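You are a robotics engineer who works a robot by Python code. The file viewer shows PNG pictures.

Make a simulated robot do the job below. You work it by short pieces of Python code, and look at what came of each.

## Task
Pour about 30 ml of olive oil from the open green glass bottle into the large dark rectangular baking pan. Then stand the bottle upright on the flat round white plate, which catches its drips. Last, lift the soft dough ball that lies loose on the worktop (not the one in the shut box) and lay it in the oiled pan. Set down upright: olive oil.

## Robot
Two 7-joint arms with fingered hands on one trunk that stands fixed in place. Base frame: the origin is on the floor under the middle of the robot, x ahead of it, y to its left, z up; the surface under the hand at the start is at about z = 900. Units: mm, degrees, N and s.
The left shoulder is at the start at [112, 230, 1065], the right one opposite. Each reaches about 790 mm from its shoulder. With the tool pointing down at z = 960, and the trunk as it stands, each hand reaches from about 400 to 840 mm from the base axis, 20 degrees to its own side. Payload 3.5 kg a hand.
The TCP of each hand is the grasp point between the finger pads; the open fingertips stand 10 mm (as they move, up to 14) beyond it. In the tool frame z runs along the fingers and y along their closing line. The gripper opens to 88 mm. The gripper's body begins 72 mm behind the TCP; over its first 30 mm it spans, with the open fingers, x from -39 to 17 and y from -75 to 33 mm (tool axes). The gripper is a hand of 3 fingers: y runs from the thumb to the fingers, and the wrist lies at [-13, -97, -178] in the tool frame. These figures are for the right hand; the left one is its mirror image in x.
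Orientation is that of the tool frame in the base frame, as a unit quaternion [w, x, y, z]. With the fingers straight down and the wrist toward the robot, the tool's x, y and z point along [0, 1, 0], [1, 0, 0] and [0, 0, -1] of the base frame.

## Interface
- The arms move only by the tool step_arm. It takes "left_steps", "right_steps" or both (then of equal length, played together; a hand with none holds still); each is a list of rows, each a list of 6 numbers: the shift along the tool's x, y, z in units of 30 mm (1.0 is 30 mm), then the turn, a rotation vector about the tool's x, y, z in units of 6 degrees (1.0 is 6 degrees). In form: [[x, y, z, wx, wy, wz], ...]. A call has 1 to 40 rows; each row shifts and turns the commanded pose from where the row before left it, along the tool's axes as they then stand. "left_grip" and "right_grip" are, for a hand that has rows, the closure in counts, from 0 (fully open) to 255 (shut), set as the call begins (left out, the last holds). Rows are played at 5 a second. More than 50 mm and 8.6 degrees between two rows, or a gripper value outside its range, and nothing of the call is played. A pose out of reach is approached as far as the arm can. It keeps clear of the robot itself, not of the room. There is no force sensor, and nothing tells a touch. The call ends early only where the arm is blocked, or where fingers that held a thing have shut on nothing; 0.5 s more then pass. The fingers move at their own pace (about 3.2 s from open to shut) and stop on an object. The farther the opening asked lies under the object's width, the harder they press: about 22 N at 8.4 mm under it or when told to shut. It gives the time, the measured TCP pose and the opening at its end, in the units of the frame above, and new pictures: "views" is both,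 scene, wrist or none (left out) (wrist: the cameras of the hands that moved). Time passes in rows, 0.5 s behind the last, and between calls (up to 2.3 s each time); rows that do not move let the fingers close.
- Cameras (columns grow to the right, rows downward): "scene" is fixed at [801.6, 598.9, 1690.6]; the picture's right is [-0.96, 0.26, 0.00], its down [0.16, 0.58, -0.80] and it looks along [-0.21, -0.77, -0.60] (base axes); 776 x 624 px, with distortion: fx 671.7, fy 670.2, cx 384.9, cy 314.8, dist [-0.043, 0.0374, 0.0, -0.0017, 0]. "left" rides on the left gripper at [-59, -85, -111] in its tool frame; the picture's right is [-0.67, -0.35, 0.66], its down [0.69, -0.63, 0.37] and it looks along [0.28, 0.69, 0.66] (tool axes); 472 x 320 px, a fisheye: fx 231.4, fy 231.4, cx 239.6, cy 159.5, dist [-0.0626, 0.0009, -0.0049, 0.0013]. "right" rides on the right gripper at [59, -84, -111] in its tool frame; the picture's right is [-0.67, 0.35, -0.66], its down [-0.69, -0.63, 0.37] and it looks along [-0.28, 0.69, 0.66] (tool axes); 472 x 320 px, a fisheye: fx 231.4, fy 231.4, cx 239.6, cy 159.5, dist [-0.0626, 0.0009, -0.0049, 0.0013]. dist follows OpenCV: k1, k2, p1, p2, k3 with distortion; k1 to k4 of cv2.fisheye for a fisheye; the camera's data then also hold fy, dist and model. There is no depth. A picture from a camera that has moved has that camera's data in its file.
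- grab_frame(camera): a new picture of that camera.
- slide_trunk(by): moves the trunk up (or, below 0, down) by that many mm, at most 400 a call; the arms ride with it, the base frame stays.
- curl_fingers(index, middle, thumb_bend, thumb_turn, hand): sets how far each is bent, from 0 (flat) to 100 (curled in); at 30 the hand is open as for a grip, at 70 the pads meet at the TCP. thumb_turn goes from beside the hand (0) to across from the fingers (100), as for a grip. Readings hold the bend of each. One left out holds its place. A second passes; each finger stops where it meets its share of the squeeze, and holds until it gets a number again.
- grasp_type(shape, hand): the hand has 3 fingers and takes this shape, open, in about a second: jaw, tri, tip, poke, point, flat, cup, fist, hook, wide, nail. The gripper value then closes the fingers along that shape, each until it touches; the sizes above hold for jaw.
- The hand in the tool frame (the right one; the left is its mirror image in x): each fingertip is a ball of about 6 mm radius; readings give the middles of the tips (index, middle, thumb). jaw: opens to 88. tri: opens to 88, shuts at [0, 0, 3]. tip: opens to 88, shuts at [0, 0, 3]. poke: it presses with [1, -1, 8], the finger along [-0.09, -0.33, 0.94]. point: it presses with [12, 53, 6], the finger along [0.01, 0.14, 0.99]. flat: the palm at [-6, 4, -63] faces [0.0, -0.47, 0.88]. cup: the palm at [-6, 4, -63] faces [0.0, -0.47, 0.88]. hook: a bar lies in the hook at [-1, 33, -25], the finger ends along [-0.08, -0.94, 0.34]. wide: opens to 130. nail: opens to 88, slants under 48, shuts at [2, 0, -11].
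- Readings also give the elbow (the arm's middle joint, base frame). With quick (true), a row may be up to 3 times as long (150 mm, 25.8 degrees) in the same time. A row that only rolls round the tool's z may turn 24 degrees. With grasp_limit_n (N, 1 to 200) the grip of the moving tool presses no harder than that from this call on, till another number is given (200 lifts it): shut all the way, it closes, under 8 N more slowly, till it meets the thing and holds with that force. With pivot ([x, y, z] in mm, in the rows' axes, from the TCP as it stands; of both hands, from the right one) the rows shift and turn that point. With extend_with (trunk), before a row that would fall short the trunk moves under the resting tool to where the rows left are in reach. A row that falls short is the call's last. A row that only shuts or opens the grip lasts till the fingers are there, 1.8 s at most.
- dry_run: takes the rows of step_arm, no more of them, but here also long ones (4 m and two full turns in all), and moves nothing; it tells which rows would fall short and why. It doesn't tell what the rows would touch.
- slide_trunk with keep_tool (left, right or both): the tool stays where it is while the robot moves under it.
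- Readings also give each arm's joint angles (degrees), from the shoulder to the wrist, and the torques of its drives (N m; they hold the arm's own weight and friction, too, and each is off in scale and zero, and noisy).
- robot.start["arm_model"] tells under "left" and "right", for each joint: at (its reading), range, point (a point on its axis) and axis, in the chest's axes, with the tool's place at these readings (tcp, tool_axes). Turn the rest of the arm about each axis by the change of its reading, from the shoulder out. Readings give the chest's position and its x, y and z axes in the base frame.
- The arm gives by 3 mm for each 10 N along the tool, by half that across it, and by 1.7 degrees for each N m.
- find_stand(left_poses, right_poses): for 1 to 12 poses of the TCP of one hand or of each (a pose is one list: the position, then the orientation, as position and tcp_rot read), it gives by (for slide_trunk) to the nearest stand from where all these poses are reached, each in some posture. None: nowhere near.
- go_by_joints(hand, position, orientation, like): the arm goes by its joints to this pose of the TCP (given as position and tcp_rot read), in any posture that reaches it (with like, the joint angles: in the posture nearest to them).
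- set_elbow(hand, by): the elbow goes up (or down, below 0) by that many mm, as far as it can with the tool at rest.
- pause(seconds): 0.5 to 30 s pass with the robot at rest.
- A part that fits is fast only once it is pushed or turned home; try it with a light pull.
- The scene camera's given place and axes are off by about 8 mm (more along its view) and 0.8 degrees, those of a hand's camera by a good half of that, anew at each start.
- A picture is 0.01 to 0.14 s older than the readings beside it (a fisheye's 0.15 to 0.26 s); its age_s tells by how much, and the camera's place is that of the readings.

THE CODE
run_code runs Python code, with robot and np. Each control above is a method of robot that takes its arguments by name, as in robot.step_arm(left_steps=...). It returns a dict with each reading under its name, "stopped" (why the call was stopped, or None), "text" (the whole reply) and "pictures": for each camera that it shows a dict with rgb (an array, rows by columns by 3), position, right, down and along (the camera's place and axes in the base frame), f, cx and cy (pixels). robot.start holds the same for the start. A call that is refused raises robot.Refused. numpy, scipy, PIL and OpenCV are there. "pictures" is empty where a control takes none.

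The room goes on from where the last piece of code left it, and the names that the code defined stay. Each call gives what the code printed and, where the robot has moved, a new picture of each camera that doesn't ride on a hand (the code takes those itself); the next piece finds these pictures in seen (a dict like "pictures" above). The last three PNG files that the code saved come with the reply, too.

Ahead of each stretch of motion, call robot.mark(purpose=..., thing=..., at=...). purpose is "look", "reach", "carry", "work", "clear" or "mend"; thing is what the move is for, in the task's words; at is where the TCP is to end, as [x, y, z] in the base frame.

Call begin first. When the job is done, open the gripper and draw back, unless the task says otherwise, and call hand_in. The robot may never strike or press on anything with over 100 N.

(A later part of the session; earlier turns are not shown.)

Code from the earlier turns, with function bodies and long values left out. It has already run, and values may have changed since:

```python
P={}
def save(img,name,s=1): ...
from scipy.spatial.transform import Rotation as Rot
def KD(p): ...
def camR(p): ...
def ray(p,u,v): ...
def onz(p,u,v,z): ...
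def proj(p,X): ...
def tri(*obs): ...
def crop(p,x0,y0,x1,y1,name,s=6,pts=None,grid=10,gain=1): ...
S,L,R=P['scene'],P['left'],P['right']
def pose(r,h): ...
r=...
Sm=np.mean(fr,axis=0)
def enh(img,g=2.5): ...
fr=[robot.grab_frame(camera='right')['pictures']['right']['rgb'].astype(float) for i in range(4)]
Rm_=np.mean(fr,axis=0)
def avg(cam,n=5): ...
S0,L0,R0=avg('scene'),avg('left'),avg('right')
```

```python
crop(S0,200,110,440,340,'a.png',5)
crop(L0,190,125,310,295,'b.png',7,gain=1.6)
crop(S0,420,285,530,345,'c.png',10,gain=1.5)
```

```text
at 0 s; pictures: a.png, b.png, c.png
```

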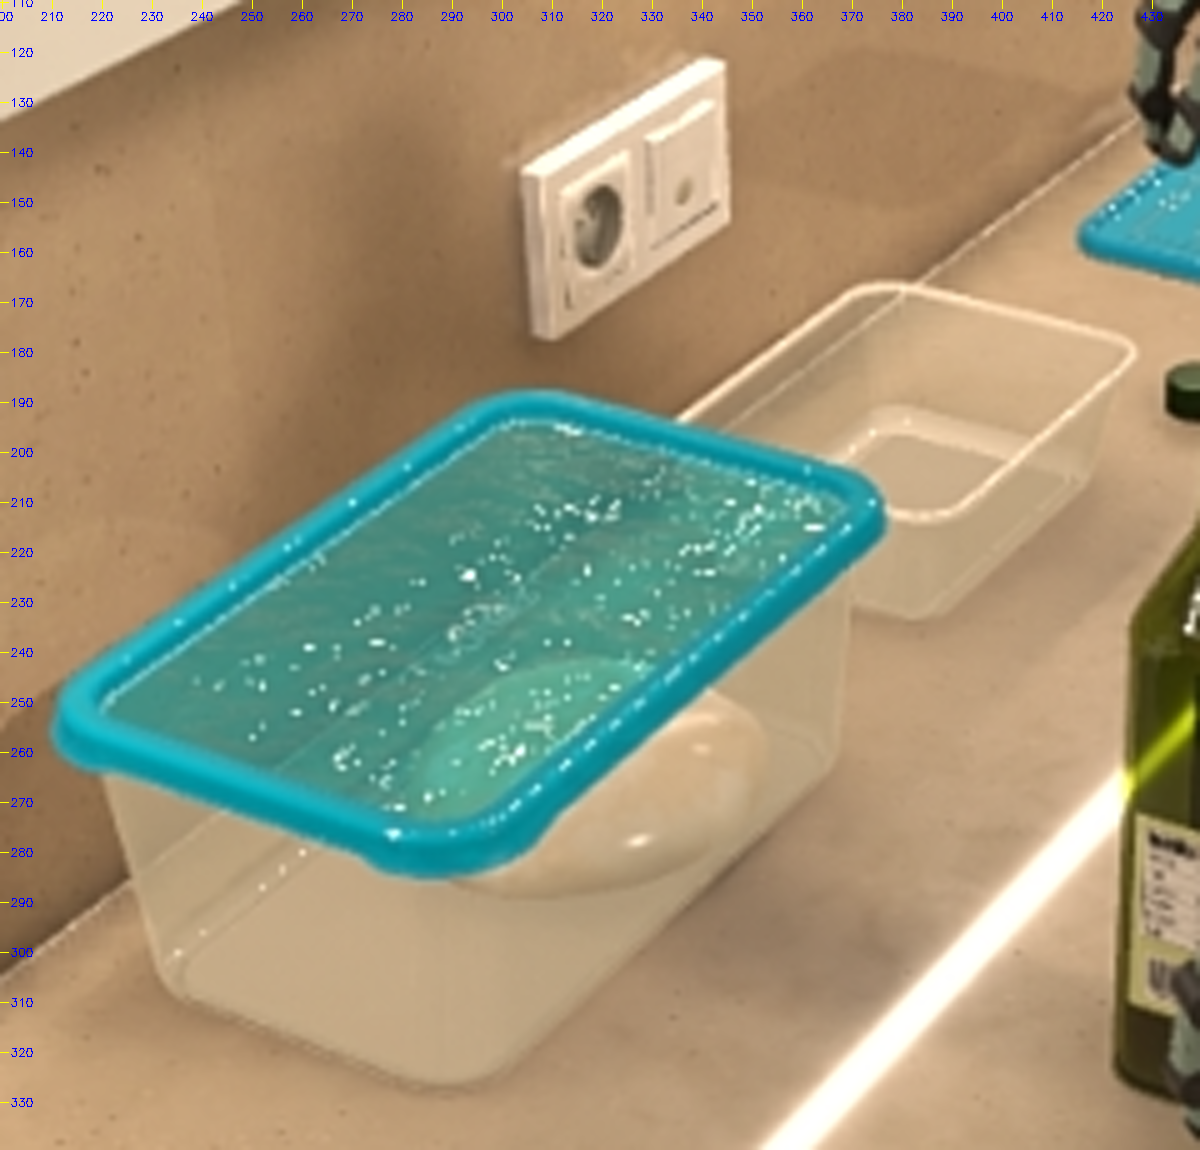

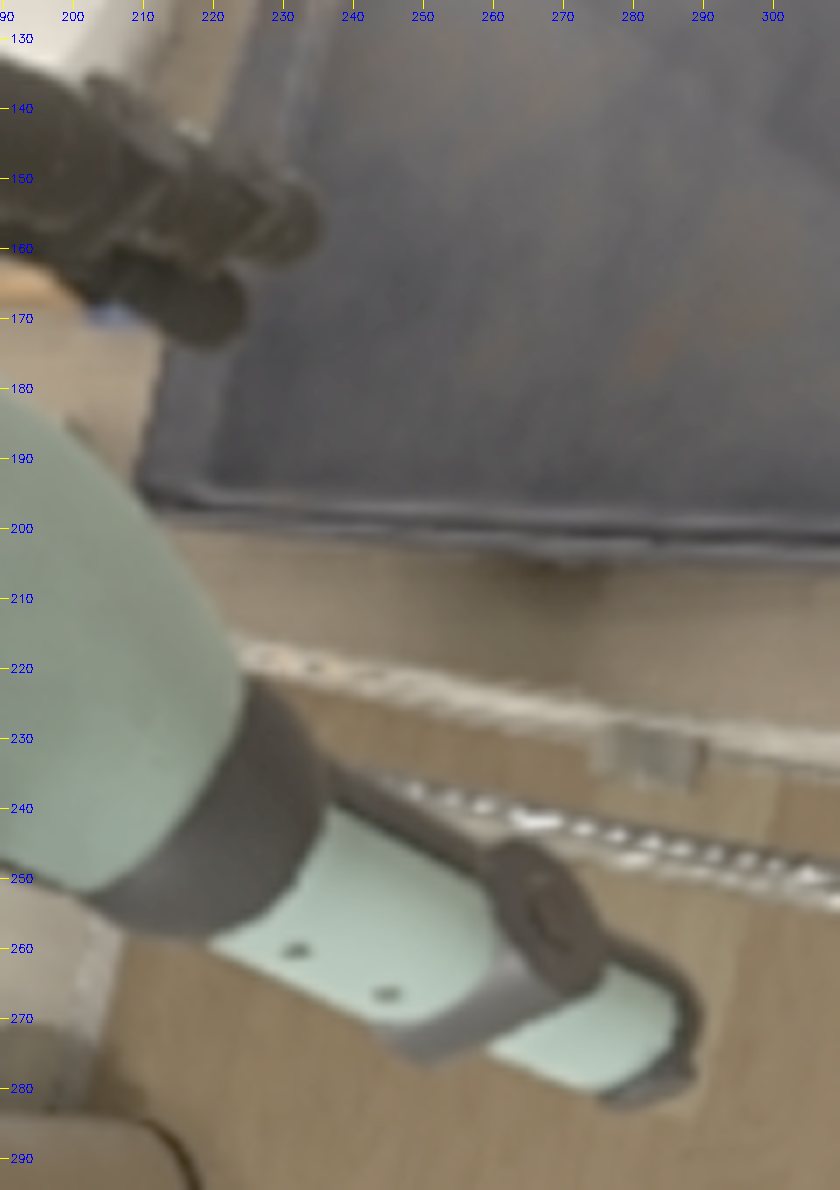

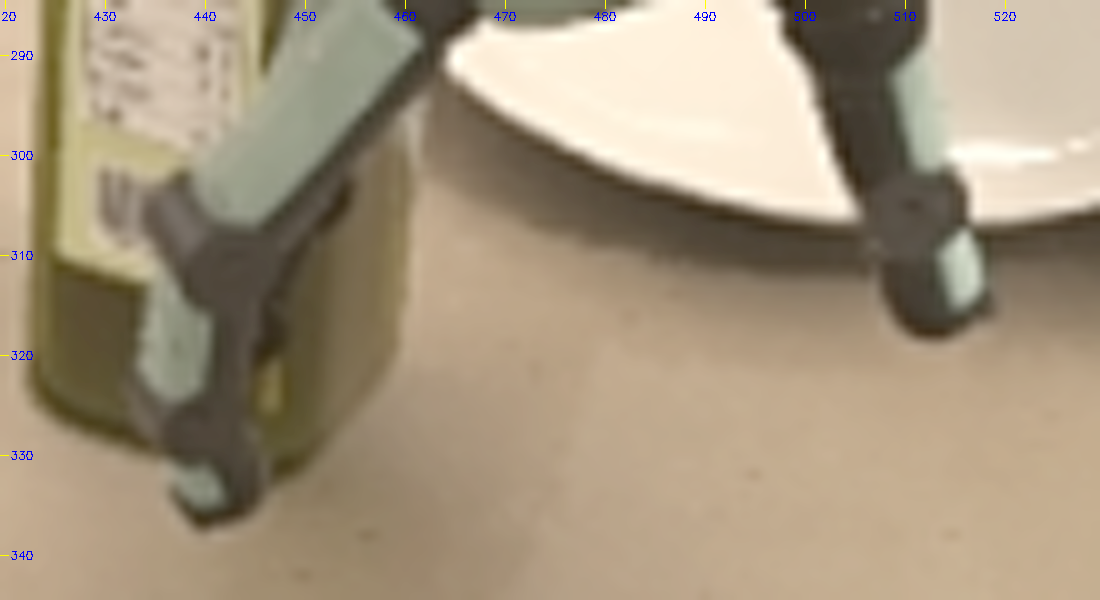

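```python
from scipy.optimize import least_squares
from scipy.ndimage import map_coordinates, gaussian_filter
def corr(p,c):
    # c: shift in camera axes (mm), rotation in camera axes (deg)
    Rc=camR(p); U,_,Vt=np.linalg.svd(Rc); Rc=U@Vt
    q=dict(p); q['position']=np.array(p['position'])+Rc.T@c[:3]
    Rn=Rot.from_rotvec(np.radians(c[3:])).as_matrix()@Rc
    q['right'],q['down'],q['along']=Rn; return q
feat={
 'btn':dict(S=(229.8,392.3),L=(331.1,59.4),R=(182.8,93.5)),
 'disp':dict(S=(207.6,413.3),L=(312.3,64.6),R=(181.3,80.0)),
 'logo':dict(S=(129.3,377.3),L=(312.8,26.0),R=(223.5,90.5)),
 'spot':dict(S=(153.3,415.5),L=(298.5,50.5)),
 'timer':dict(S=(102.5,479.3),L=(248.3,71.5),R=(185.5,36)),
 'leaf':dict(S=(39.5,463),L=(247.8,51),R=(206.8,39.2)),
 'sock':dict(S=(319.4,154.6),R=(320,276.2)),
 'sw':dict(S=(336.4,147.8),R=(320.6,297.4)),
 'mouth':dict(S=(448.7,192.0),R=(174.2,199.7)),
}
pl,Rl=pose(robot.start,'left'); pr,Rr=pose(robot.start,'right')
TL=pl+np.array(robot.start['left_fingertips'])@Rl.T; TR=pr+np.array(robot.start['right_fingertips'])@Rr.T
known=[('S',TL[1],(441.3,332),.8),('S',TL[2],(513,313.3),.8),('S',TR[0],(435.7,139.3),.8),('S',TR[1],(432.3,136.5),1),('S',TR[2],(492.2,131.6),.8),
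 ('L',TL[0],(229.2,156.3),1),('L',TL[1],(218.6,168.3),1),('L',TL[2],(280.5,270.5),2),
 ('R',TR[0],(248.8,150.3),1),('R',TR[1],(259.6,163),1),('R',TR[2],(197,266.5),2)]
wall=[('S',(80,398)),('S',(140,352)),('S',(168,331)),('S',(200,305)),('S',(225,286.8)),('S',(385,164.5)),('S',(425,135)),('L',(273,36)),('L',(290,29.3)),('L',(340,13.3)),('L',(370,6)),('R',(225,65)),('R',(239.5,122))]
C0=dict(S=S0,L=L0,R=R0)
names=list(feat)
X0=[tri(*[(C0[k],*uv) for k,uv in feat[n].items()])[0] for n in names]
# edge sampling for pan outline
def rrect(c,yaw,a,b,r,z,n=12):
    pts=[];nr=[]
    for t in np.linspace(-.85,.85,n):
        pts+=[(a,t*b),(-a,t*b),(t*a,b),(t*a,-b)]; nr+=[0,1,2,3]
    pts=np.array(pts); Rz=Rot.from_euler('z',yaw,degrees=True).as_matrix()[:2,:2]
    return np.c_[pts@Rz.T+c,np.full(len(pts),z)],np.array(nr)
def find_edge(p,X,N,w=4,sign=1):
    g=p['f32'].mean(2); u=proj(p,X)[0]; n=proj(p,X+N)[0]-u; T=np.cross(N,[0,0,1]); t=proj(p,X+T)[0]-u; t/=np.linalg.norm(t); n=n-t*(n@t); n/=np.linalg.norm(n)
    if not(6<u[0]<g.shape[1]-6 and 6<u[1]<g.shape[0]-6): return None
    s=np.arange(-w,w+.01,.1); v=map_coordinates(g,[u[1]+s*n[1],u[0]+s*n[0]],order=3); d=sign*np.gradient(v,s); i=d.argmax()
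    if d[i]<12 or i<3 or i>len(s)-4: return None
    return u+s[i]*n
def unpack(x): return {k:corr(C0[k],x[6*i:6*i+6]) for i,k in enumerate('SLR')}
edges=[]
def res(x):
    C=unpack(x); r=[]
    r+=list(x[0:3]/[5,5,8])+list(x[3:6]/.5)+list(x[6:9]/3)+list(x[9:12]/.35)+list(x[12:15]/3)+list(x[15:18]/.35)
    Xs=x[18:18+3*len(names)].reshape(-1,3)
    for n,X in zip(names,Xs):
        for k,uv in feat[n].items(): r+=list((proj(C[k],X)[0]-uv)/(.6 if k=='S' else .35))
    r+=list((Xs[1:4,2]-Xs[0,2])/.7)
    for k,X,uv,s in known: r+=list((proj(C[k],X)[0]-uv)/s)
    a,d,z=x[-9:-6]; nn=np.array([np.cos(np.radians(a)),np.sin(np.radians(a))])
    for k,uv in wall: r.append((onz(C[k],*uv,z)[:2]@nn-d)/2.5)
    cx,cy,yaw,A,B,zp=x[-6:]; Rz=Rot.from_euler('z',yaw,degrees=True).as_matrix()[:2,:2]
    for k,uv,side in edges:
        q=(onz(C[k],*uv,zp)[:2]-[cx,cy])@Rz
        r.append([q[0]-A,-q[0]-A,q[1]-B,-q[1]-B][side]/2.5)
    return np.array(r)
x=np.r_[np.zeros(18),np.ravel(X0),-43,1000,895,770,-28,47,203,152,925]
x=least_squares(res,x,loss='soft_l1').x
for it in range(2):
    C=unpack(x); edges=[]; cx,cy,yaw,A,B,zp=x[-6:]
    pts,sd=rrect([cx,cy],yaw,A,B,0,zp); Rz=Rot.from_euler('z',yaw,degrees=True).as_matrix()
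    for k in 'SLR':
        for X,s_ in zip(pts,sd):
            N=Rz@np.array([[1,0,0],[-1,0,0],[0,1,0],[0,-1,0]][s_],float)
            e=find_edge(C[k],X,N,w=(8 if k=='S' else 5) if it==0 else 3)
            if e is not None: edges.append((k,e,s_))
    sol=least_squares(res,x,loss='soft_l1'); x=sol.x
    print(len(edges),sol.cost)
np.set_printoptions(suppress=True,precision=2,linewidth=160)
sd=np.sqrt(np.diag(np.linalg.pinv(sol.jac.T@sol.jac)))
print(x[:18].reshape(3,6)); 
for i,n in enumerate(names): print(n,x[18+3*i:21+3*i],sd[18+3*i:21+3*i])
print('wall',x[-9:-6],sd[-9:-6],'pan',x[-6:],sd[-6:]); print(res(x)[:110])
CC=dict(scene=x[:6].copy(),left=x[6:12].copy(),right=x[12:18].copy()); C=unpack(x); PAN=x[-6:].copy(); WALL=x[-9:-6].copy()
```

```text
28 57.06914261608356
16 16.564098966053148
[[-0.74 -3.47 -3.37 -0.09 -0.17 -0.3 ]
 [ 0.16 -4.   -1.06  0.    0.22 -0.33]
 [ 1.09 -1.31  0.81  0.3  -0.25  0.09]]
btn [ 835.3  -251.53  920.55] [2.47 2.38 2.75]
disp [ 873.76 -212.83  920.22] [2.65 2.35 2.73]
logo [ 997.8  -334.46  920.65] [3.39 3.12 2.88]
spot [ 958.6  -230.97  920.51] [3.14 2.69 2.81]
timer [1020.98  -86.82  953.2 ] [3.38 2.42 2.88]
leaf [1108.5  -138.34  956.81] [3.95 2.8  3.2 ]
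sock [ 561.71 -829.04 1066.1 ] [2.09 6.35 3.75]
sw [ 511.43 -879.3  1055.37] [2.15 7.8  4.39]
mouth [ 426.36 -357.53 1181.3 ] [0.89 0.8  1.28]
wall [-44.73 998.19 904.08] [0.27 7.09 5.84] pan [ 760.6   -35.33  -39.57   36.89  165.88 1118.93] [2.35 1.74 0.53 1.04 1.91 1.99]
[-0.15 -0.69 -0.42 -0.18 -0.34 -0.59  0.05 -1.33 -0.35  0.01  0.62 -0.94  0.36 -0.44  0.27  0.85 -0.73  0.26 -0.09  0.52  0.9   0.59  1.01 -0.43  0.36 -0.04
  0.08 -0.42  0.09 -0.86  0.26  0.81 -0.01 -0.24  0.43  0.1   0.02 -0.08 -0.07  0.02  0.1   0.05 -0.38 -0.06  0.06  0.45 -0.05 -0.23 -0.22  0.61  0.23  0.32
 -0.02 -0.04 -0.03  0.    0.16  0.45  0.35 -0.01 -0.04 -0.03 -0.02  0.01 -0.46  0.14 -0.05 -0.01  0.64  0.01 -0.28 -0.05  0.16  0.08  0.09  0.17 -0.8   0.16
 -0.89 -0.01 -0.3  -0.37  0.27 -0.54 -0.06 -0.1  -0.17  0.43  0.5  -0.6  -0.54 -0.91  0.49 -0.33  0.54 -0.47 -0.57 -0.24 -0.14  0.72  3.73  1.33 -0.4   0.51
  1.    0.16 -0.76  0.26 -0.38 -0.75]
at 0 s; pictures: none, as the robot has not moved
```

```python
x[-6:]=[769,-30,47,203,152,928]
for it in range(3):
    C=unpack(x); edges=[]; cx,cy,yaw,A,B,zp=x[-6:]
    pts,sd=rrect([cx,cy],yaw,A,B,0,zp); Rz=Rot.from_euler('z',yaw,degrees=True).as_matrix()
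    for k in 'SLR':
        for X,s_ in zip(pts,sd):
            N=Rz@np.array([[1,0,0],[-1,0,0],[0,1,0],[0,-1,0]][s_],float)
            e=find_edge(C[k],X,N,w=(8 if k=='S' else 4) if it==0 else 2)
            if e is not None: edges.append((k,e,s_))
    sol=least_squares(res,x,loss='soft_l1'); x=sol.x
    print(len(edges),sol.cost)
sd=np.sqrt(np.diag(np.linalg.pinv(sol.jac.T@sol.jac)))
print(x[:18].reshape(3,6)); 
for i,n in enumerate(names): print(n,x[18+3*i:21+3*i],sd[18+3*i:21+3*i])
print('wall',x[-9:-6],sd[-9:-6],'pan',x[-6:],sd[-6:])
CC=dict(scene=x[:6].copy(),left=x[6:12].copy(),right=x[12:18].copy()); C=unpack(x); PAN=x[-6:].copy(); WALL=x[-9:-6].copy(); xBA=x.copy()
# plate rim
plS=[(553.3,282),(547,295.5),(530,305),(520,306.8),(495,305.3),(480,301),(465,291.5),(465,263.5),(473,257),(537,262),(548,271)]
plR=[(70.7,300),(73,287),(80,276.5),(92,268.5),(107,266),(122,268),(136,274.5),(148,285),(156,297),(161.3,316),(75,318)]
def rp(y): return [np.linalg.norm(onz(C[k],*uv,y[2])[:2]-y[:2])-y[3] for k,l in (('S',plS),('R',plR)) for uv in l]
s=least_squares(rp,[265,-440,915,95]); print('plate',s.x,s.fun); PL=s.x
def section(a,r,n=6):
    pts=[]
    for k,(sx,sy) in enumerate([(1,1),(-1,1),(-1,-1),(1,-1)]):
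        for t in np.linspace(0,90,n): 
            an=np.radians(90*k+t); pts.append((sx*(a-r)+r*np.cos(an),sy*(a-r)+r*np.sin(an)))
    return np.array(pts)
def bottle_pts(cx,cy,z0,yaw,a=30,r=10,hs=192,hn=235,H=281,rn=13):
    out=[]
    for aa,rr,h in [(a,r,2),(a,r,hs),(rn,rn,hn),(rn,rn,H)]:
        s=section(aa,rr); out.append(np.c_[s,np.full(len(s),h)])
    return np.vstack(out)@Rot.from_euler('z',yaw,degrees=True).as_matrix().T+[cx,cy,z0]
m=x[18+24:21+24]
B_=bottle_pts(m[0],m[1],900,47,H=m[2]-900)
crop(S0,410,180,480,340,'a.png',8,pts=proj(C['S'],B_),gain=1.4)
crop(R0,95,175,195,255,'b.png',10,pts=proj(C['R'],B_),gain=1.4)
```

```text
97 44.673511577032954
113 34.42820612451216
115 33.284244217429986
[[ 3.27 -4.55 -5.02 -0.03  0.11 -0.57]
 [ 1.11 -3.95 -4.51 -0.16  0.48 -0.23]
 [ 0.18 -1.02  1.54  0.2  -0.58 -0.03]]
btn [ 837.82 -253.1   921.82] [2.26 1.95 2.27]
disp [ 876.6  -214.53  921.4 ] [2.44 1.95 2.28]
logo [1001.37 -336.79  922.12] [3.11 2.62 2.4 ]
spot [ 961.78 -232.69  921.84] [2.92 2.36 2.34]
timer [1024.01  -87.8   955.32] [3.14 2.11 2.34]
leaf [1111.82 -139.56  959.42] [3.64 2.43 2.6 ]
sock [ 563.22 -831.84 1065.87] [2.03 5.99 3.25]
sw [ 512.86 -882.68 1054.61] [2.08 7.38 3.82]
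mouth [ 427.17 -357.75 1181.17] [0.91 0.78 1.32]
wall [-44.94 997.89 908.18] [0.26 6.6  5.21] pan [773.81 -34.86  46.65 198.92 149.02 933.44] [2.01 1.68 0.23 1.07 0.83 2.06]
plate [ 262.69 -440.29  921.14   99.32] [ 0.56 -0.66  1.42  1.35 -0.52 -0.73 -2.32 -4.72  0.49  0.77  0.07 -0.65 -0.63 -0.82 -0.05  0.18  1.42  1.85  1.44  0.93  1.34 -0.73]
at 0 s; pictures: a.png, b.png
```

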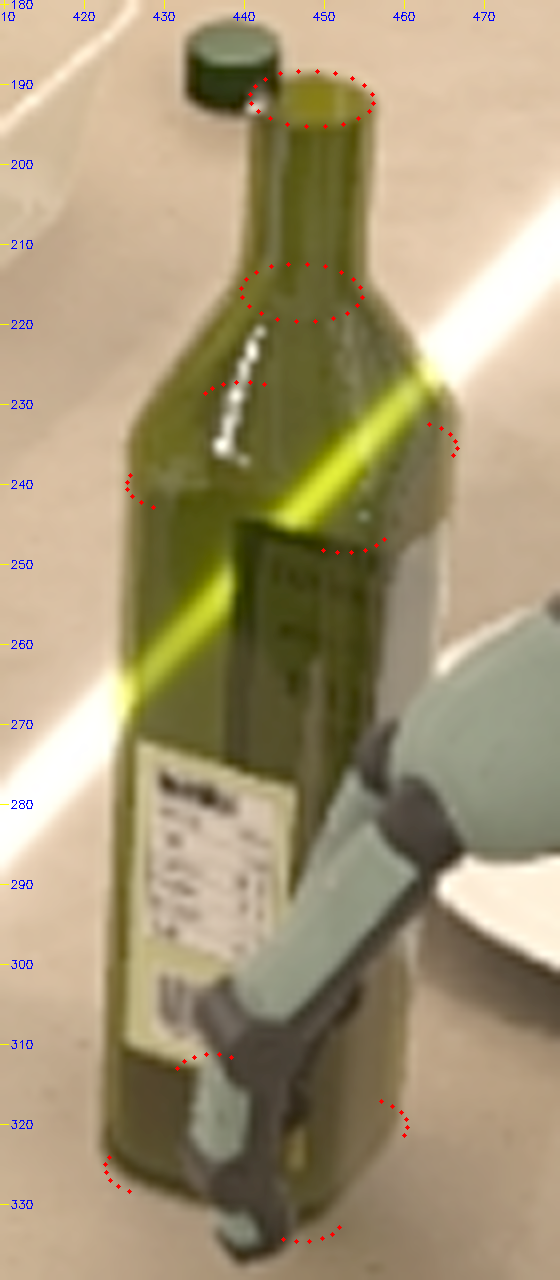

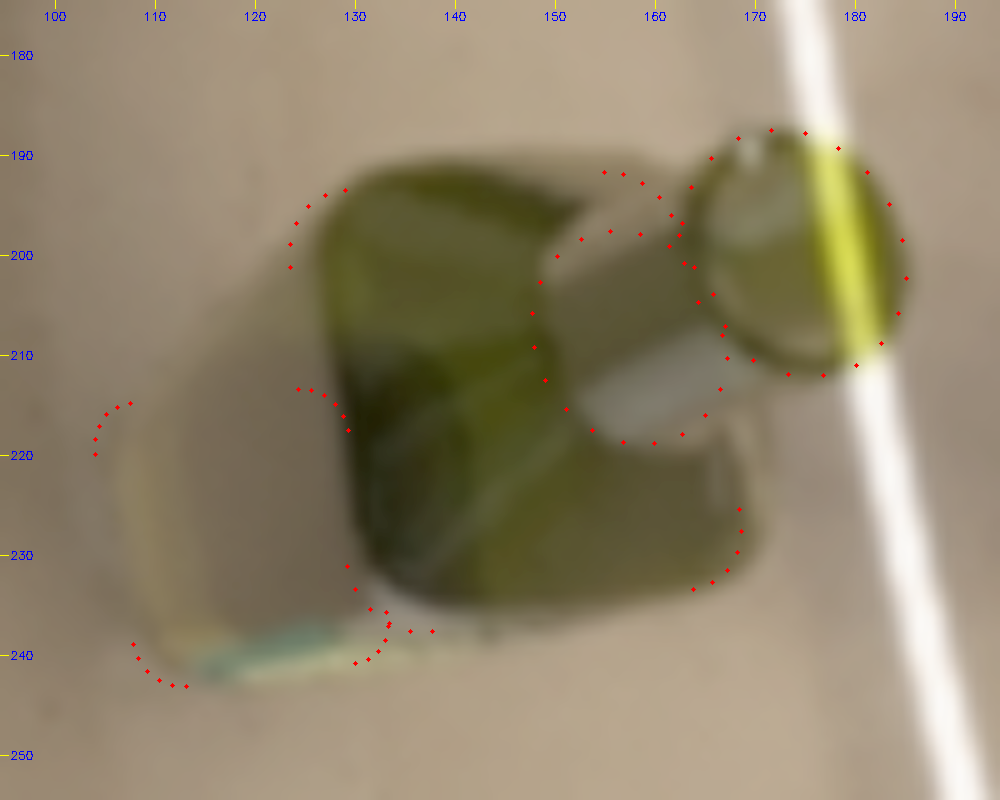

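```python
from scipy.spatial import ConvexHull
def hulldist(uvs,pts):
    h=ConvexHull(uvs); return (np.array(pts,float)@h.equations[:,:2].T+h.equations[:,2]).max(1)
bS=[(425.4,240),(425.1,250),(423.8,280),(423.0,300),(422.3,320),(423,325),(427,328),(432,329.7),(448,332.2),(452,329.5),(456,324),(459.2,318),(460.8,306),(465.8,245),(466.8,232),(427.5,230),(434,221),(459,220.5)]
bR=[(106.3,219),(107,230),(110,239),(115,242.5),(125,241.7),(135,240.2),(150,237.3),(160,235),(167.5,232.7),(171,227),(171,218),(157,189.6),(146,189),(133,190.5),(127,195),(118,204),(110,212.5)]
def rb(y):
    B=bottle_pts(y[0],y[1],y[2],y[3],y[4],y[5],y[6]-y[2],y[7]-y[2],1181-y[2],12.6)
    return np.r_[hulldist(proj(C['S'],B[:72]),bS),hulldist(proj(C['R'],B[:48]),bR),(y[7]-1135)/3]
s=least_squares(rb,[427,-357.7,902,47,29,10,1102,1135]); print(s.x,s.fun); BT=s.x
y=BT;B_=bottle_pts(y[0],y[1],y[2],y[3],y[4],y[5],y[6]-y[2],y[7]-y[2],1181-y[2],12.6)
crop(S0,410,180,480,340,'a.png',8,pts=proj(C['S'],B_),gain=1.4)
crop(R0,95,175,195,255,'b.png',10,pts=proj(C['R'],B_),gain=1.4)
dS=[(399.3,394),(402,384),(410,374),(420,367.5),(431,365.3),(443,368),(454,375.5),(461,386),(463.2,396),(461,406),(452,413.5),(442,417.7),(432,419.3),(404,408)]
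dL=[(387.5,174),(391,159),(400,149),(414,144),(428,146),(439,155),(444.5,172),(440,188),(429,202),(415,207.7),(402,202.5),(391,188)]
dR=[(62,140),(66,128),(75,119),(87,116.7),(97,121),(104,137),(103,152),(96,163),(84,167),(73,163),(65,153)]
def dome(y):
    cx,cy,zc,a,b,yaw,h,n=y; o=[]
    for ph in np.linspace(-90,90,25):
        c=abs(np.cos(np.radians(ph)))**(2/n); s_=np.sin(np.radians(ph)); z=zc+(h*s_**(2/n) if s_>0 else (zc-901)*s_)
        for t in np.linspace(0,2*np.pi,36,endpoint=False): o.append((a*c*np.cos(t),b*c*np.sin(t),z))
    return np.array(o)@Rot.from_euler('z',yaw,degrees=True).as_matrix().T+[cx,cy,0]
def rd(y):
    D=dome(y); return np.r_[hulldist(proj(C['S'],D),dS),hulldist(proj(C['L'],D),dL),hulldist(proj(C['R'],D),dR),(y[7]-2)/.2]
s=least_squares(rd,[508,-170,912,50,49,0,35,2]); print(s.x,s.fun); DG=s.x
```

```text
[ 428.47 -358.11  903.71   42.11   30.59   15.97 1103.94 1136.04] [-0.44 -0.45 -0.07  0.12  0.2   0.28  0.67  0.51 -0.24 -0.28 -0.94 -0.5   0.23  0.8   0.86 -0.48  0.12  0.55 -0.87 -0.56 -0.87  0.31 -0.11  0.03  0.3   0.12
  0.16 -0.27 -0.08  0.2   0.48 -0.22  0.24  0.19 -0.21  0.35]
[ 510.97 -172.59  903.78   55.08   56.07    0.27   43.02    2.03] [-0.74 -1.2  -1.41 -0.37  0.35 -0.11 -0.71 -0.88 -0.66 -0.01 -0.63 -0.13  0.61  0.45  0.4   0.95 -0.21 -1.42 -0.28  1.47  2.32  0.53  0.08  0.48 -1.37 -1.44
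 -0.03  0.29  1.34  2.16  2.33 -0.28 -0.29  0.76  0.92 -0.06 -0.84  0.16]
at 0 s; pictures: a.png, b.png
```

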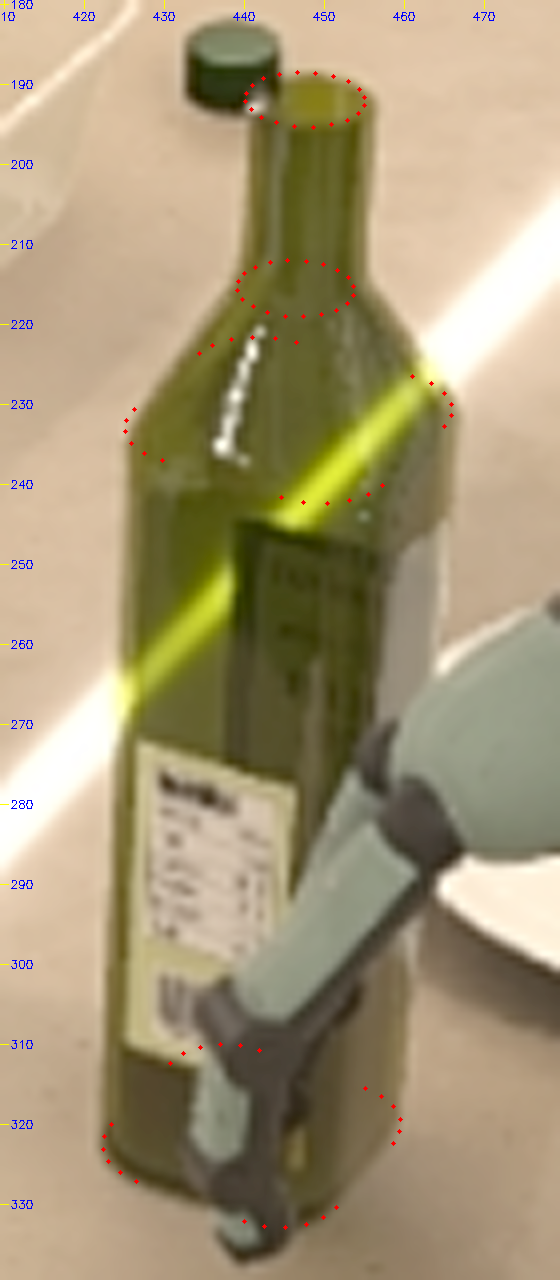

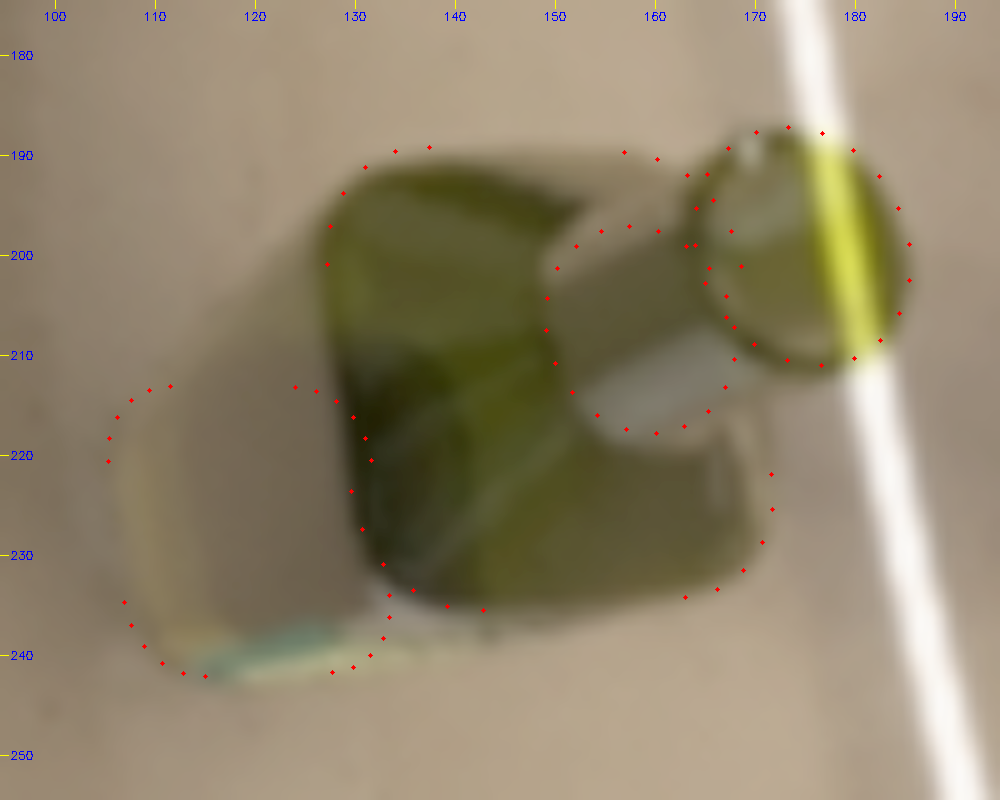

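```python
from scipy.spatial.transform import Slerp
from scipy.interpolate import CubicSpline
ST=robot.start
def Rz_(a): return Rot.from_euler('z',a,degrees=True).as_matrix()
def Rax(ax,a): ax=np.array(ax,float); return Rot.from_rotvec(np.radians(a)*ax/np.linalg.norm(ax)).as_matrix()
def side(hd): return Rz_(hd)@np.array([[0,0,1],[0,-1,0],[1,0,0.]])
def quat(Rm): q=Rot.from_matrix(Rm).as_quat(); return [q[3],q[0],q[1],q[2]]
def rows_from(cur,poses):
    p,Rm=cur; rows=[]
    for q,Rn in poses:
        rows.append([float(v) for v in np.r_[Rm.T@(q-p)/30,np.degrees(Rot.from_matrix(Rm.T@Rn).as_rotvec())/6]]); p,Rm=q,Rn
    return rows
def lin(a,b,n,ease=False):
    sl=Slerp([0,1],Rot.from_matrix([a[1],b[1]])); t=np.arange(1,n+1)/n
    if ease: t=.5*t+.5*(3*t*t-2*t**3)
    return [(np.array(a[0])+(np.array(b[0])-a[0])*s,sl(min(s,1)).as_matrix()) for s in t]
def smooth(keys,step=30,ang=6,blend=3,ramp=3):
    # polyline through keys, corners rounded, eased
    d=[0]
    for a,b in zip(keys[:-1],keys[1:]):
        d.append(d[-1]+max(np.linalg.norm(np.array(b[0])-a[0])/step,np.degrees(Rot.from_matrix(a[1].T@b[1]).magnitude())/ang,1e-3))
    d=np.array(d); sl=Slerp(d,Rot.from_matrix([k[1] for k in keys])); Pk=np.array([k[0] for k in keys],float)
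    n=int(np.ceil(d[-1]+ramp-1)); v=np.minimum(1,np.minimum(np.arange(1,n+1),np.arange(n,0,-1))/ramp); s=np.cumsum(v)/v.sum()*d[-1]
    out=[]
    for si in s:
        w=max(0,min(blend/2,si,d[-1]-si)); ss=np.clip(np.linspace(si-w,si+w,9),0,d[-1])
        out.append((np.array([np.interp(ss,d,Pk[:,k]).mean() for k in range(3)]),sl(ss).mean().as_matrix()))
    return out
AM=ST['arm_model']
def fk(h,q,r):
    m=AM[h]; pts=np.array(m['point']+[m['tcp']],float); ax=np.array(m['axis'],float); T=np.array(m['tool_axes']).T
    for i in range(7):
        Rm=Rax(ax[i],q[i]-m['at'][i]); pts[i+1:]=(pts[i+1:]-pts[i])@Rm.T+pts[i]; ax[i+1:]=ax[i+1:]@Rm.T; T=Rm@T
    Ca=np.array(r['chest axes']).T; cp=np.array(r['chest position'])
    return pts@Ca.T+cp,ax@Ca.T,Ca@T
print(fk('right',ST['right_joint angles'],ST))
CMD={h:pose(ST,h) for h in ('left','right')}
HD=43.5; Bc=np.array([428,-358,1015.]); Rg=side(HD); zg=Rg[:,2]
pre=(Bc-70*zg,Rg); g=(Bc+3*zg,Rg)
sl=Slerp([0,1],Rot.from_matrix([CMD['right'][1],Rg]))
path=smooth([CMD['right'],(np.array([362,-420,1190.]),sl(.5).as_matrix()),pre],blend=6)
rows=rows_from(CMD['right'],path); print(len(rows)); print(robot.dry_run(right_steps=rows)['text'])
def pourR(hd_mouth,tilt,roll):
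    # bottle top toward heading hd_mouth; roll 0: thumb side down, 180: finger side down; +roll dips tool z
    d=np.array([np.cos(np.radians(hd_mouth)),np.sin(np.radians(hd_mouth)),0])
    return Rax(np.cross([0,0,1],d),tilt)@side(hd_mouth-90+roll)
up=(g[0]+[0,0,70],Rg)
for hm,roll,lip in [(90,40,(720,-20,1020)),(70,45,(740,-30,1020)),(60,45,(740,-30,1020)),(-45,180,(740,-50,1020)),(-60,180,(720,-60,1020))]:
    ks=[pre,g,up]
    for t in (40,70,95):
        Rp=pourR(hm,t,roll); tc=np.array(lip)-pourR(hm,80,roll)@[166,0,0]+[0,0,60 if t==40 else 15]; ks.append((tc,Rp))
    print(hm,roll,tc,robot.dry_run(right_steps=rows_from(CMD['right'],path[:-1]+ks))['text'])
```

```text
(array([[  90.11, -171.99, 1036.74],
       [ 100.35, -238.59, 1036.44],
       [  95.94, -304.12, 1098.49],
       [ 106.26, -444.05, 1258.41],
       [ 165.06, -437.96, 1334.02],
       [ 300.61, -376.41, 1459.03],
       [ 333.9 , -376.34, 1415.18],
       [ 398.25, -363.46, 1281.57]]), array([[ 0.08, -0.96,  0.28],
       [-0.96, -0.15, -0.23],
       [-0.05, -0.73,  0.69],
       [-0.69,  0.52,  0.5 ],
       [ 0.7 ,  0.32,  0.64],
       [ 0.89, -0.46,  0.04],
       [ 0.61,  0.  , -0.8 ]]), array([[ 0.,  1.,  0.],
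       [ 1., -0.,  0.],
       [ 0.,  0., -1.]]))
19
every row is in reach
right fingertips at the last pose, as now bent (base frame): [[412.0, -439.0, 1022.0], [413.0, -439.0, 1008.0], [343.0, -368.0, 1017.0]]
90 40 [ 720.   -183.48 1006.17] right hand would fall short: row 20, 21 (row 20: joint 4 at its end (1 is at the shoulder); short by 55.0 mm and 0.0 degrees; another posture of the arm reaches the last pose; with extend_with the robot looks for a place from which the rows are in reach)
right fingertips at the last pose, as now bent (base frame): [[752.0, -174.0, 1044.0], [754.0, -188.0, 1046.0], [688.0, -186.0, 970.0]]
70 45 [ 684.09 -183.62 1006.17] right hand would fall short: row 20, 21, 22 (row 20: joint 4 at its end (1 is at the shoulder); short by 55.0 mm and 0.0 degrees; another posture of the arm reaches the last pose; with extend_with the robot looks for a place from which the rows are in reach)
right fingertips at the last pose, as now bent (base frame): [[720.0, -187.0, 1041.0], [717.0, -201.0, 1042.0], [650.0, -174.0, 972.0]]
60 45 [ 658.26 -171.58 1006.17] right hand would fall short: row 20, 21, 22, 23 (row 20: joint 4 at its end (1 is at the shoulder); short by 55.0 mm and 0.0 degrees; another posture of the arm reaches the last pose; with extend_with the robot looks for a place from which the rows are in reach)
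right fingertips at the last pose, as now bent (base frame): [[693.0, -181.0, 1041.0], [687.0, -194.0, 1042.0], [626.0, -156.0, 972.0]]
-45 180 [ 624.4    65.6  1006.17] right hand would fall short: row 20, 21, 22, 23, 24 (row 20: joint 4 at its end (1 is at the shoulder); short by 55.0 mm and 0.0 degrees; another posture of the arm reaches the last pose; with extend_with the robot looks for a place from which the rows are in reach)
right fingertips at the last pose, as now bent (base frame): [[626.0, 68.0, 959.0], [617.0, 78.0, 959.0], [628.0, 65.0, 1058.0]]
-60 180 [ 638.26   81.58 1006.17] right hand would fall short: row 20, 21, 22, 23, 24 (row 20: joint 4 at its end (1 is at the shoulder); short by 55.0 mm and 0.0 degrees; another posture of the arm reaches the last pose; with extend_with the robot looks for a place from which the rows are in reach)
right fingertips at the last pose, as now bent (base frame): [[640.0, 83.0, 959.0], [634.0, 96.0, 959.0], [641.0, 80.0, 1058.0]]
at 0 s; pictures: scene
```

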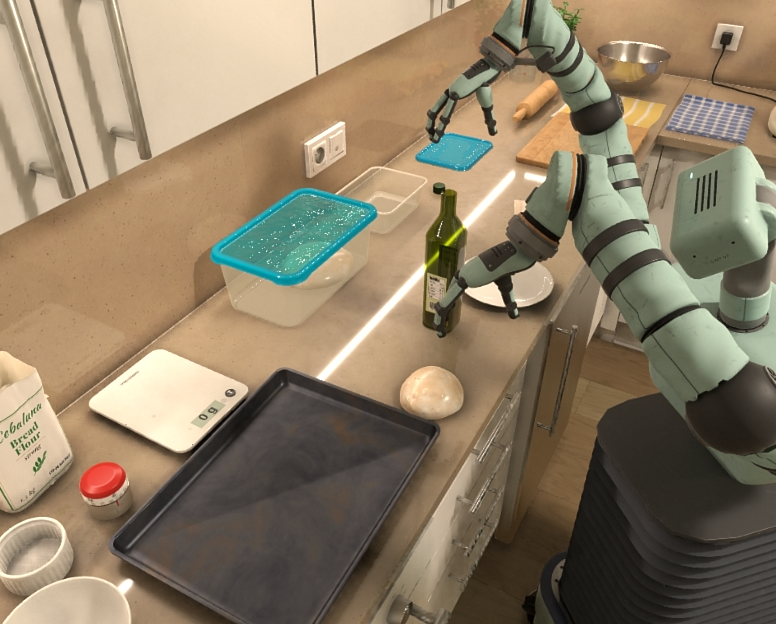

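```python
def rodr(k,a):
    K=np.array([[0,-k[2],k[1]],[k[2],0,-k[0]],[-k[1],k[0],0]]); return np.eye(3)+np.sin(a)*K+(1-np.cos(a))*K@K
def fk(h,q,r):
    m=AM[h]; pts=np.array(m['point']+[m['tcp']],float); ax=np.array(m['axis'],float); ax/=np.linalg.norm(ax,axis=1)[:,None]; T=np.array(m['tool_axes']).T
    for i in range(7):
        Rm=rodr(ax[i],np.radians(q[i]-m['at'][i])); pts[i+1:]=(pts[i+1:]-pts[i])@Rm.T+pts[i]; ax[i+1:]=ax[i+1:]@Rm.T; T=Rm@T
    Ca=np.array(r['chest axes']).T; cp=np.array(r['chest position'])
    return pts@Ca.T+cp,ax@Ca.T,Ca@T
def jac(h,q,r):
    pts,ax,T=fk(h,q,r); return np.r_[np.cross(ax,pts[7]-pts[:7]).T/200,ax.T],pts,T
def ik(h,tg,q0,r,it=60):
    q=np.array(q0,float); lo,hi=np.array(AM[h]['range']).T
    for _ in range(it):
        J,pts,T=jac(h,q,r); e=np.r_[(tg[0]-pts[7])/200,Rot.from_matrix(tg[1]@T.T).as_rotvec()]
        if np.linalg.norm(e)<2e-3: return q,True,pts
        free=np.ones(7,bool)
        for k in range(3):
            Jf=J*free; dq=np.degrees(Jf.T@np.linalg.solve(Jf@Jf.T+1e-3*np.eye(6),e))
            bad=((q>=hi)&(dq>0))|((q<=lo)&(dq<0))
            if not bad.any(): break
            free&=~bad
        dq*=min(1,20/max(1e-6,abs(dq).max())); q=np.clip(q+dq,lo,hi)
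    return q,False,pts
rng=np.random.default_rng(0)
def sols(h,tg,r,n=60):
    lo,hi=np.array(AM[h]['range']).T; o=[]
    for i in range(n):
        q,ok,pts=ik(h,tg,rng.uniform(lo,hi),r)
        if ok: o.append(np.r_[q,pts[3],pts[5]])
    o=np.array(o); return o[np.lexsort((o[:,9],np.sign(o[:,5])))] if len(o) else o
np.set_printoptions(suppress=True,precision=1,linewidth=160)
print(sols('right',g,ST).round(0))
q=ST['right_joint angles']
for t in path+lin(pre,g,3):
    q,ok,pts=ik('right',t,q,ST); print(ok,q.round(0),pts[3].round(0),pts[5].round(0))
def P7(t): return [float(v) for v in list(t[0])+quat(t[1])]
print(robot.find_stand(right_poses=[P7(pre),P7(g),P7(up)])['text'])
```

```text
[[ -48.   73.   48.  144.  -20.  -27. -154.  -26. -522. 1044.  235. -409. 1002.]
 [ -65.   80.   57.  143.  -35.  -36. -131.  -11. -522. 1100.  234. -408. 1002.]
 [ -66.   81.   58.  143.  -35.  -36. -130.   -9. -522. 1103.  234. -408. 1002.]
 [ -49.   74.   48.  144.  146.   28.   12.  -26. -522. 1045.  235. -409. 1002.]
 [ -49.   74.   48.  144.  146.   28.   13.  -26. -522. 1046.  235. -409. 1002.]
 [ -55.   77.   52.  144.  136.   31.   22.  -20. -523. 1070.  234. -408. 1002.]]
True [  31.  133.   28.   81.  163. -116.   59.] [ 107. -453. 1250.] [ 302. -385. 1450.]
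True [  35.  129.   27.   84.  161. -116.   63.] [ 106. -468. 1234.] [ 294. -397. 1440.]
True [  43.  122.   24.   89.  158. -118.   71.] [ 110. -490. 1205.] [ 282. -414. 1423.]
True [  54.  111.   23.   94.  155. -126.   83.] [ 132. -511. 1166.] [ 269. -430. 1405.]
True [  58.   99.   29.   98.  157. -141.  101.] [ 169. -521. 1123.] [ 257. -445. 1386.]
True [  52.   93.   41.  101.  158. -146.  110.] [ 181. -525. 1093.] [ 245. -459. 1366.]
True [  47.   88.   49.  105.  157. -148.  115.] [ 187. -528. 1066.] [ 233. -471. 1344.]
True [  44.   83.   55.  108.  156. -149.  120.] [ 192. -528. 1038.] [ 222. -481. 1320.]
True [  41.   77.   60.  112.  154. -149.  123.] [ 196. -525. 1009.] [ 213. -489. 1294.]
True [  40.   71.   64.  117.  152. -149.  126.] [ 200. -519.  979.] [ 205. -494. 1266.]
True [  39.   65.   67.  121.  149. -148.  128.] [ 205. -509.  949.] [ 198. -496. 1236.]
True [  38.   58.   70.  126.  147. -148.  130.] [ 211. -494.  917.] [ 193. -496. 1204.]
True [  38.   51.   73.  130.  144. -148.  131.] [ 219. -473.  885.] [ 189. -494. 1170.]
True [  39.   43.   75.  134.  141. -148.  131.] [ 227. -445.  855.] [ 186. -489. 1136.]
True [  40.   35.   78.  138.  139. -149.  131.] [ 236. -412.  829.] [ 184. -483. 1102.]
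True [  42.   26.   81.  141.  136. -150.  129.] [ 247. -373.  808.] [ 182. -476. 1068.]
True [  45.   18.   86.  143.  134. -151.  126.] [ 258. -331.  795.] [ 182. -468. 1035.]
True [  47.   12.   89.  144.  133. -152.  124.] [ 267. -301.  791.] [ 181. -462. 1013.]
True [  49.   10.   91.  144.  133. -152.  122.] [ 271. -287.  790.] [ 182. -459. 1002.]
True [-21.  39.  52. 144.  80. -37.  99.] [ -50. -442.  860.] [ 199. -442. 1002.]
True [-41.  61.  48. 144.   9. -17. 167.] [ -60. -500.  986.] [ 217. -425. 1002.]
False [-36.  65.  43. 144.   7. -23. 172.] [ -32. -513.  984.] [ 236. -411. 1002.]
by: 100.0
at 0 s; pictures: scene
```

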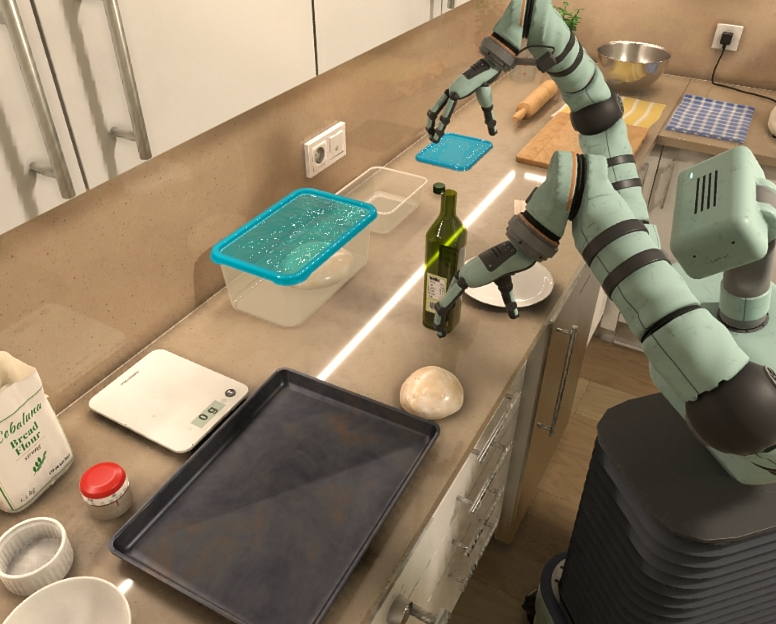

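```python
nW=np.array([.7079,-.7063,0])
# cabinet lower front edge: line seen in scene and right camera
def rl(y): return [onz(C[k],*uv,y[1])@nW-y[0] for k,uv in [('S',(0,235)),('S',(200,134)),('S',(317,75)),('R',(345,15)),('R',(400,105)),('R',(424,155))]]
s=least_squares(rl,[650,1400]); print('cab',s.x,s.fun)
def chest(by): return {'chest axes':np.eye(3),'chest position':[0,0,1046+by]}
def track(h,poses,q,r,pr=True):
    out=[]
    for t in poses:
        q,ok,pts=ik(h,t,q,r); out.append((ok,q,pts))
        if pr: print(ok,q.round(0),pts[3].round(0),pts[5].round(0))
    return out
for by in (150,220):
    print('by',by); r=chest(by)
    print('grasp');print(sols('right',g,r,24).round(0))
    Rp=pourR(75,80,40); tp=(np.array([710,-40,1025])-Rp@[166,0,0],Rp)
    print('pour');print(sols('right',tp,r,24).round(0))
    print('plate');print(sols('right',(np.array([263,-440,1022]),side(20)),r,24).round(0))
```

```text
cab [ 689.5 1398.8] [  6.1   6.3   7.8 -26.7  51.5 -45. ]
by 150
grasp
[[  -3.   -7.   42.  124.   84.  -66.   52.   44. -222.  895.  234. -408. 1002.]
 [   6.  -15.   53.  125.   86.  -80.   51.   86. -182.  904.  234. -408. 1002.]
 [ -14.   10.   26.  124.   78.  -42.   57.  -15. -304.  906.  234. -408. 1002.]
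 [ -23.   43.    6.  123.    9.   -9.  129.  -50. -445.  991.  234. -408. 1002.]
 [ -24.   49.    3.  123.  -29.  -11.  172.  -47. -466. 1013.  234. -408. 1002.]
 [  75.  -10.  134.  124.  104. -164.   58.  318. -147. 1089.  234. -408. 1002.]
 [ -22.   70.  -10.  123.  -58.  -31. -137.  -16. -518. 1092.  234. -408. 1002.]
 [ -20.   75.  -15.  123.  -57.  -37. -131.   -2. -528. 1114.  234. -408. 1002.]
 [  -5.   89.  -38.  124.  -52.  -55. -115.   46. -541. 1175.  234. -408. 1002.]
 [  77.   91. -137.  124.  -40.  -87.  -92.  151. -518. 1254.  234. -408. 1002.]
 [  80.   90. -141.  124.  -39.  -89.  -90.  158. -515. 1258.  234. -408. 1002.]
 [  82.   89. -144.  124.  -38.  -90.  -89.  164. -513. 1260.  234. -408. 1002.]
 [  20.  -22.   70.  125. -150.   96.  172.  140. -147.  926.  234. -408. 1002.]
 [ -23.   40.    8.  123. -156.   10.  -77.  -51. -433.  981.  234. -408. 1002.]
 [ -23.   46.    5.  123.  163.    9.  -32.  -49. -455. 1002.  234. -408. 1002.]
 [ -23.   46.    5.  123.  163.    9.  -32.  -49. -456. 1002.  234. -408. 1002.]
 [  65.  -17.  122.  125.  162.  145.  117.  286. -129. 1046.  234. -408. 1002.]
 [  10.   94.  -57.  125.   96.   63.   36.   70. -540. 1198.  234. -408. 1002.]
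 [  12.   94.  -60.  125.   96.   64.   37.   73. -540. 1201.  234. -408. 1002.]
 [  83.   88. -145.  124.   89.   91.   38.  167. -511. 1262.  234. -408. 1002.]]
pour
[[  27.   -1.   -2.   88.  -33.  -43.   62.  203. -217.  942.  471. -165. 1033.]
 [  28.  -12.    9.   88.  -34.  -34.   45.  197. -169.  947.  471. -165. 1034.]
 [  31.   17.  -22.   88.  -24.  -59.   87.  226. -298.  963.  471. -165. 1033.]
 [  32.  -23.   24.   88.  -28.  -25.   20.  196. -117.  966.  471. -165. 1034.]
 [  32.  -23.   24.   88.  -28.  -25.   20.  196. -117.  966.  471. -165. 1034.]
 [  45.   36.  -51.   89.   -7.  -76.  118.  269. -370. 1040.  471. -165. 1034.]
 [  61.   44.  -77.   90.    7.  -86.  140.  303. -383. 1118.  471. -165. 1034.]
 [  80.   44. -104.   90.   21.  -91.  161.  330. -359. 1193.  471. -165. 1033.]
 [ 101.   31. -139.   89.   38.  -89. -172.  351. -271. 1272.  471. -165. 1033.]
 [ 101.   31. -139.   89.   38.  -89. -172.  351. -271. 1272.  471. -165. 1033.]
 [ 105.   26. -147.   89.   42.  -87. -166.  351. -245. 1282.  471. -165. 1034.]
 [  41.   33.  -45.   89.  128.   73. -108.  260. -360. 1022.  471. -165. 1033.]
 [  63.   45.  -79.   90.  138.   87.  -88.  305. -382. 1124.  471. -165. 1033.]]
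plate
[[  30.  -20.  116.  140.  112. -118.   60.  163. -151.  934.   63. -410. 1009.]
 [ -55.   21.   25.  138.  -41.   -4.  172. -211. -324. 1029.   63. -410. 1009.]
 [ -63.   44.   15.  137.  -72.  -32. -134. -206. -416. 1112.   63. -410. 1009.]
 [ -11.  109.  -72.  140.  -31. -116.  -83.   37. -533. 1268.   63. -410. 1009.]
 [ 128.  114.  147.  134.  -39. -112.  -85.   27. -528. 1269.   62. -410. 1009.]
 [  59.  108. -147.  138.  -33. -119.  -80.   52. -532. 1269.   63. -410. 1009.]
 [ 165.  112.  111.  132.  -35. -115.  -82.   36. -528. 1270.   63. -410. 1009.]
 [  -9.  -23.   74.  140. -123.   75. -172.    3. -147.  910.   63. -410. 1009.]
 [  -9.  -23.   74.  140. -123.   75. -172.    3. -147.  910.   63. -410. 1009.]
 [ -14.  -22.   69.  140. -121.   69. -169.  -18. -152.  912.   63. -410. 1009.]
 [  21.  -23.  106.  140. -140.  107.  169.  125. -143.  923.   63. -410. 1009.]
 [ -54.   18.   26.  138. -154.    3.  -80. -207. -311. 1019.   63. -410. 1009.]
 [ -64.   45.   15.  137.   91.   33.   30. -205. -419. 1115.   63. -410. 1009.]
 [ -65.   50.   13.  137.   89.   40.   30. -195. -437. 1133.   63. -410. 1009.]
 [  29.  109. -114.  140.   68.  117.   20.   43. -533. 1268.   63. -410. 1009.]
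 [ 128.  114.  147.  134.   68.  112.   23.   27. -528. 1269.   63. -410. 1009.]
 [ 128.  114.  147.  134.   68.  112.   23.   27. -528. 1269.   63. -410. 1009.]
 [  59.  108. -147.  138.   66.  119.   19.   52. -532. 1269.   63. -410. 1009.]]
by 220
grasp
[[   7.  -19.   59.  114.   92.  -79.   34.   86. -163.  978.  234. -408. 1002.]
 [  13.  -22.   67.  114.   92.  -87.   34.  111. -149.  987.  234. -408. 1002.]
 [ -22.   37.    1.  112. -164.   -3.  -68.  -51. -419. 1038.  234. -408. 1002.]
 [ -22.   46.   -5.  112.  -98.  -12. -124.  -42. -452. 1066.  234. -408. 1002.]
 [ -19.   59.  -16.  112.  -81.  -28. -124.  -19. -492. 1110.  234. -408. 1002.]
 [ -16.   66.  -24.  112.  -75.  -37. -121.   -0. -509. 1134.  234. -408. 1002.]
 [ 170.  146.  143.  105.  -79.  -47. -108.   28. -502. 1178.  234. -408. 1002.]
 [ 170.  146.  143.  105.  -79.  -47. -108.   28. -502. 1178.  234. -408. 1002.]
 [   1.   80.  -51.  113.  -62.  -58. -110.   58. -532. 1192.  234. -408. 1002.]
 [  56.   82. -122.  114.  -40.  -92.  -89.  170. -515. 1261.  235. -408. 1003.]
 [  65.   78. -134.  113.  -34.  -99.  -83.  195. -503. 1271.  234. -408. 1002.]
 [ -13.    0.   30.  113. -111.   46. -172.   -7. -256.  968.  234. -408. 1002.]
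 [ -18.   13.   19.  112.  -99.   29. -165.  -37. -316.  983.  234. -408. 1002.]
 [ -18.   14.   18.  112.  -99.   29. -165.  -38. -318.  984.  234. -408. 1002.]
 [ -22.   29.    7.  112.  -76.    9. -167.  -52. -386. 1017.  234. -408. 1003.]
 [ -22.   34.    4.  112.  -47.    4.  169.  -52. -406. 1030.  234. -408. 1002.]
 [   7.   82.  -58.  114.   87.   62.   38.   71. -533. 1203.  234. -408. 1002.]
 [  67.   77. -137.  113.   85.  101.   36.  201. -500. 1273.  234. -408. 1002.]]
pour
[[  26.  -13.   13.   78.  -55.  -21.   59.  184. -164. 1011.  471. -165. 1034.]
 [  29.  -23.   28.   78.  -45.  -11.   31.  187. -122. 1028.  471. -165. 1034.]
 [  71.   38. -102.   79.   12.  -89.  163.  327. -344. 1207.  471. -165. 1033.]
 [  78.   36. -114.   79.   20.  -91.  172.  340. -326. 1233.  471. -165. 1033.]
 [  94.   21. -147.   79.   40.  -89. -164.  358. -238. 1288.  471. -165. 1033.]
 [  39.   30.  -50.   79.  121.   69.  -95.  253. -347. 1077.  471. -165. 1033.]
 [  53.   38.  -74.   80.  129.   81.  -83.  291. -363. 1138.  471. -165. 1034.]
 [  83.   33. -124.   79.  152.   91.  -54.  349. -304. 1254.  471. -165. 1034.]]
plate
[[ -20.  -23.   61.  127.  105.  -61.   29.  -40. -142.  990.   63. -410. 1009.]
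 [  48.   -8.  142.  127.  128. -153.   63.  243. -189. 1045.   63. -410. 1009.]
 [  49.   -7.  143.  127.  130. -156.   65.  247. -193. 1047.   63. -410. 1009.]
 [ -49.    9.   23.  126.  146.  -11.  -23. -186. -274. 1056.   63. -410. 1009.]
 [ -49.   11.   22.  126.  157.  -10.  -33. -189. -281. 1060.   63. -410. 1009.]
 [ -52.   18.   17.  126. -147.  -11.  -86. -199. -313. 1080.   63. -410. 1009.]
 [ -53.   23.   15.  126. -125.  -14. -105. -201. -332. 1092.   63. -410. 1009.]
 [ -44.   84.  -30.  126.  -51.  -90. -101.  -53. -529. 1244.   63. -410. 1009.]
 [ 135.  135.  147.  120.  -58.  -91.  -97.  -43. -514. 1256.   63. -410. 1009.]
 [  49.   86. -144.  127.   -5. -148.  -56.  129. -529. 1262.   63. -410. 1009.]
 [ -46.    3.   28.  126.  -66.   18.  172. -172. -246. 1040.   63. -410. 1009.]
 [ -46.    3.   28.  126.  -66.   18.  172. -172. -247. 1040.   63. -410. 1009.]
 [ -46.    3.   27.  126.  -65.   18.  172. -173. -248. 1041.   63. -410. 1009.]
 [ -47.    5.   26.  126.  -60.   16.  168. -177. -255. 1045.   63. -410. 1009.]
 [ -56.   40.    6.  126.   71.   34.   43. -194. -402. 1139.   63. -410. 1009.]
 [ -56.   44.    4.  126.   73.   39.   40. -188. -418. 1150.   63. -410. 1009.]
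 [ -49.   78.  -22.  126.   76.   83.   27.  -79. -520. 1234.   63. -410. 1009.]
 [ -47.   81.  -26.  126.   75.   86.   26.  -66. -525. 1239.   63. -410. 1009.]
 [ 135.  135.  146.  120.   68.   91.   29.  -41. -514. 1256.   63. -410. 1009.]
 [  32.   92. -122.  127.   63.  131.   12.   86. -538. 1265.   63. -410. 1009.]]
at 0 s; pictures: none, as the robot has not moved
```

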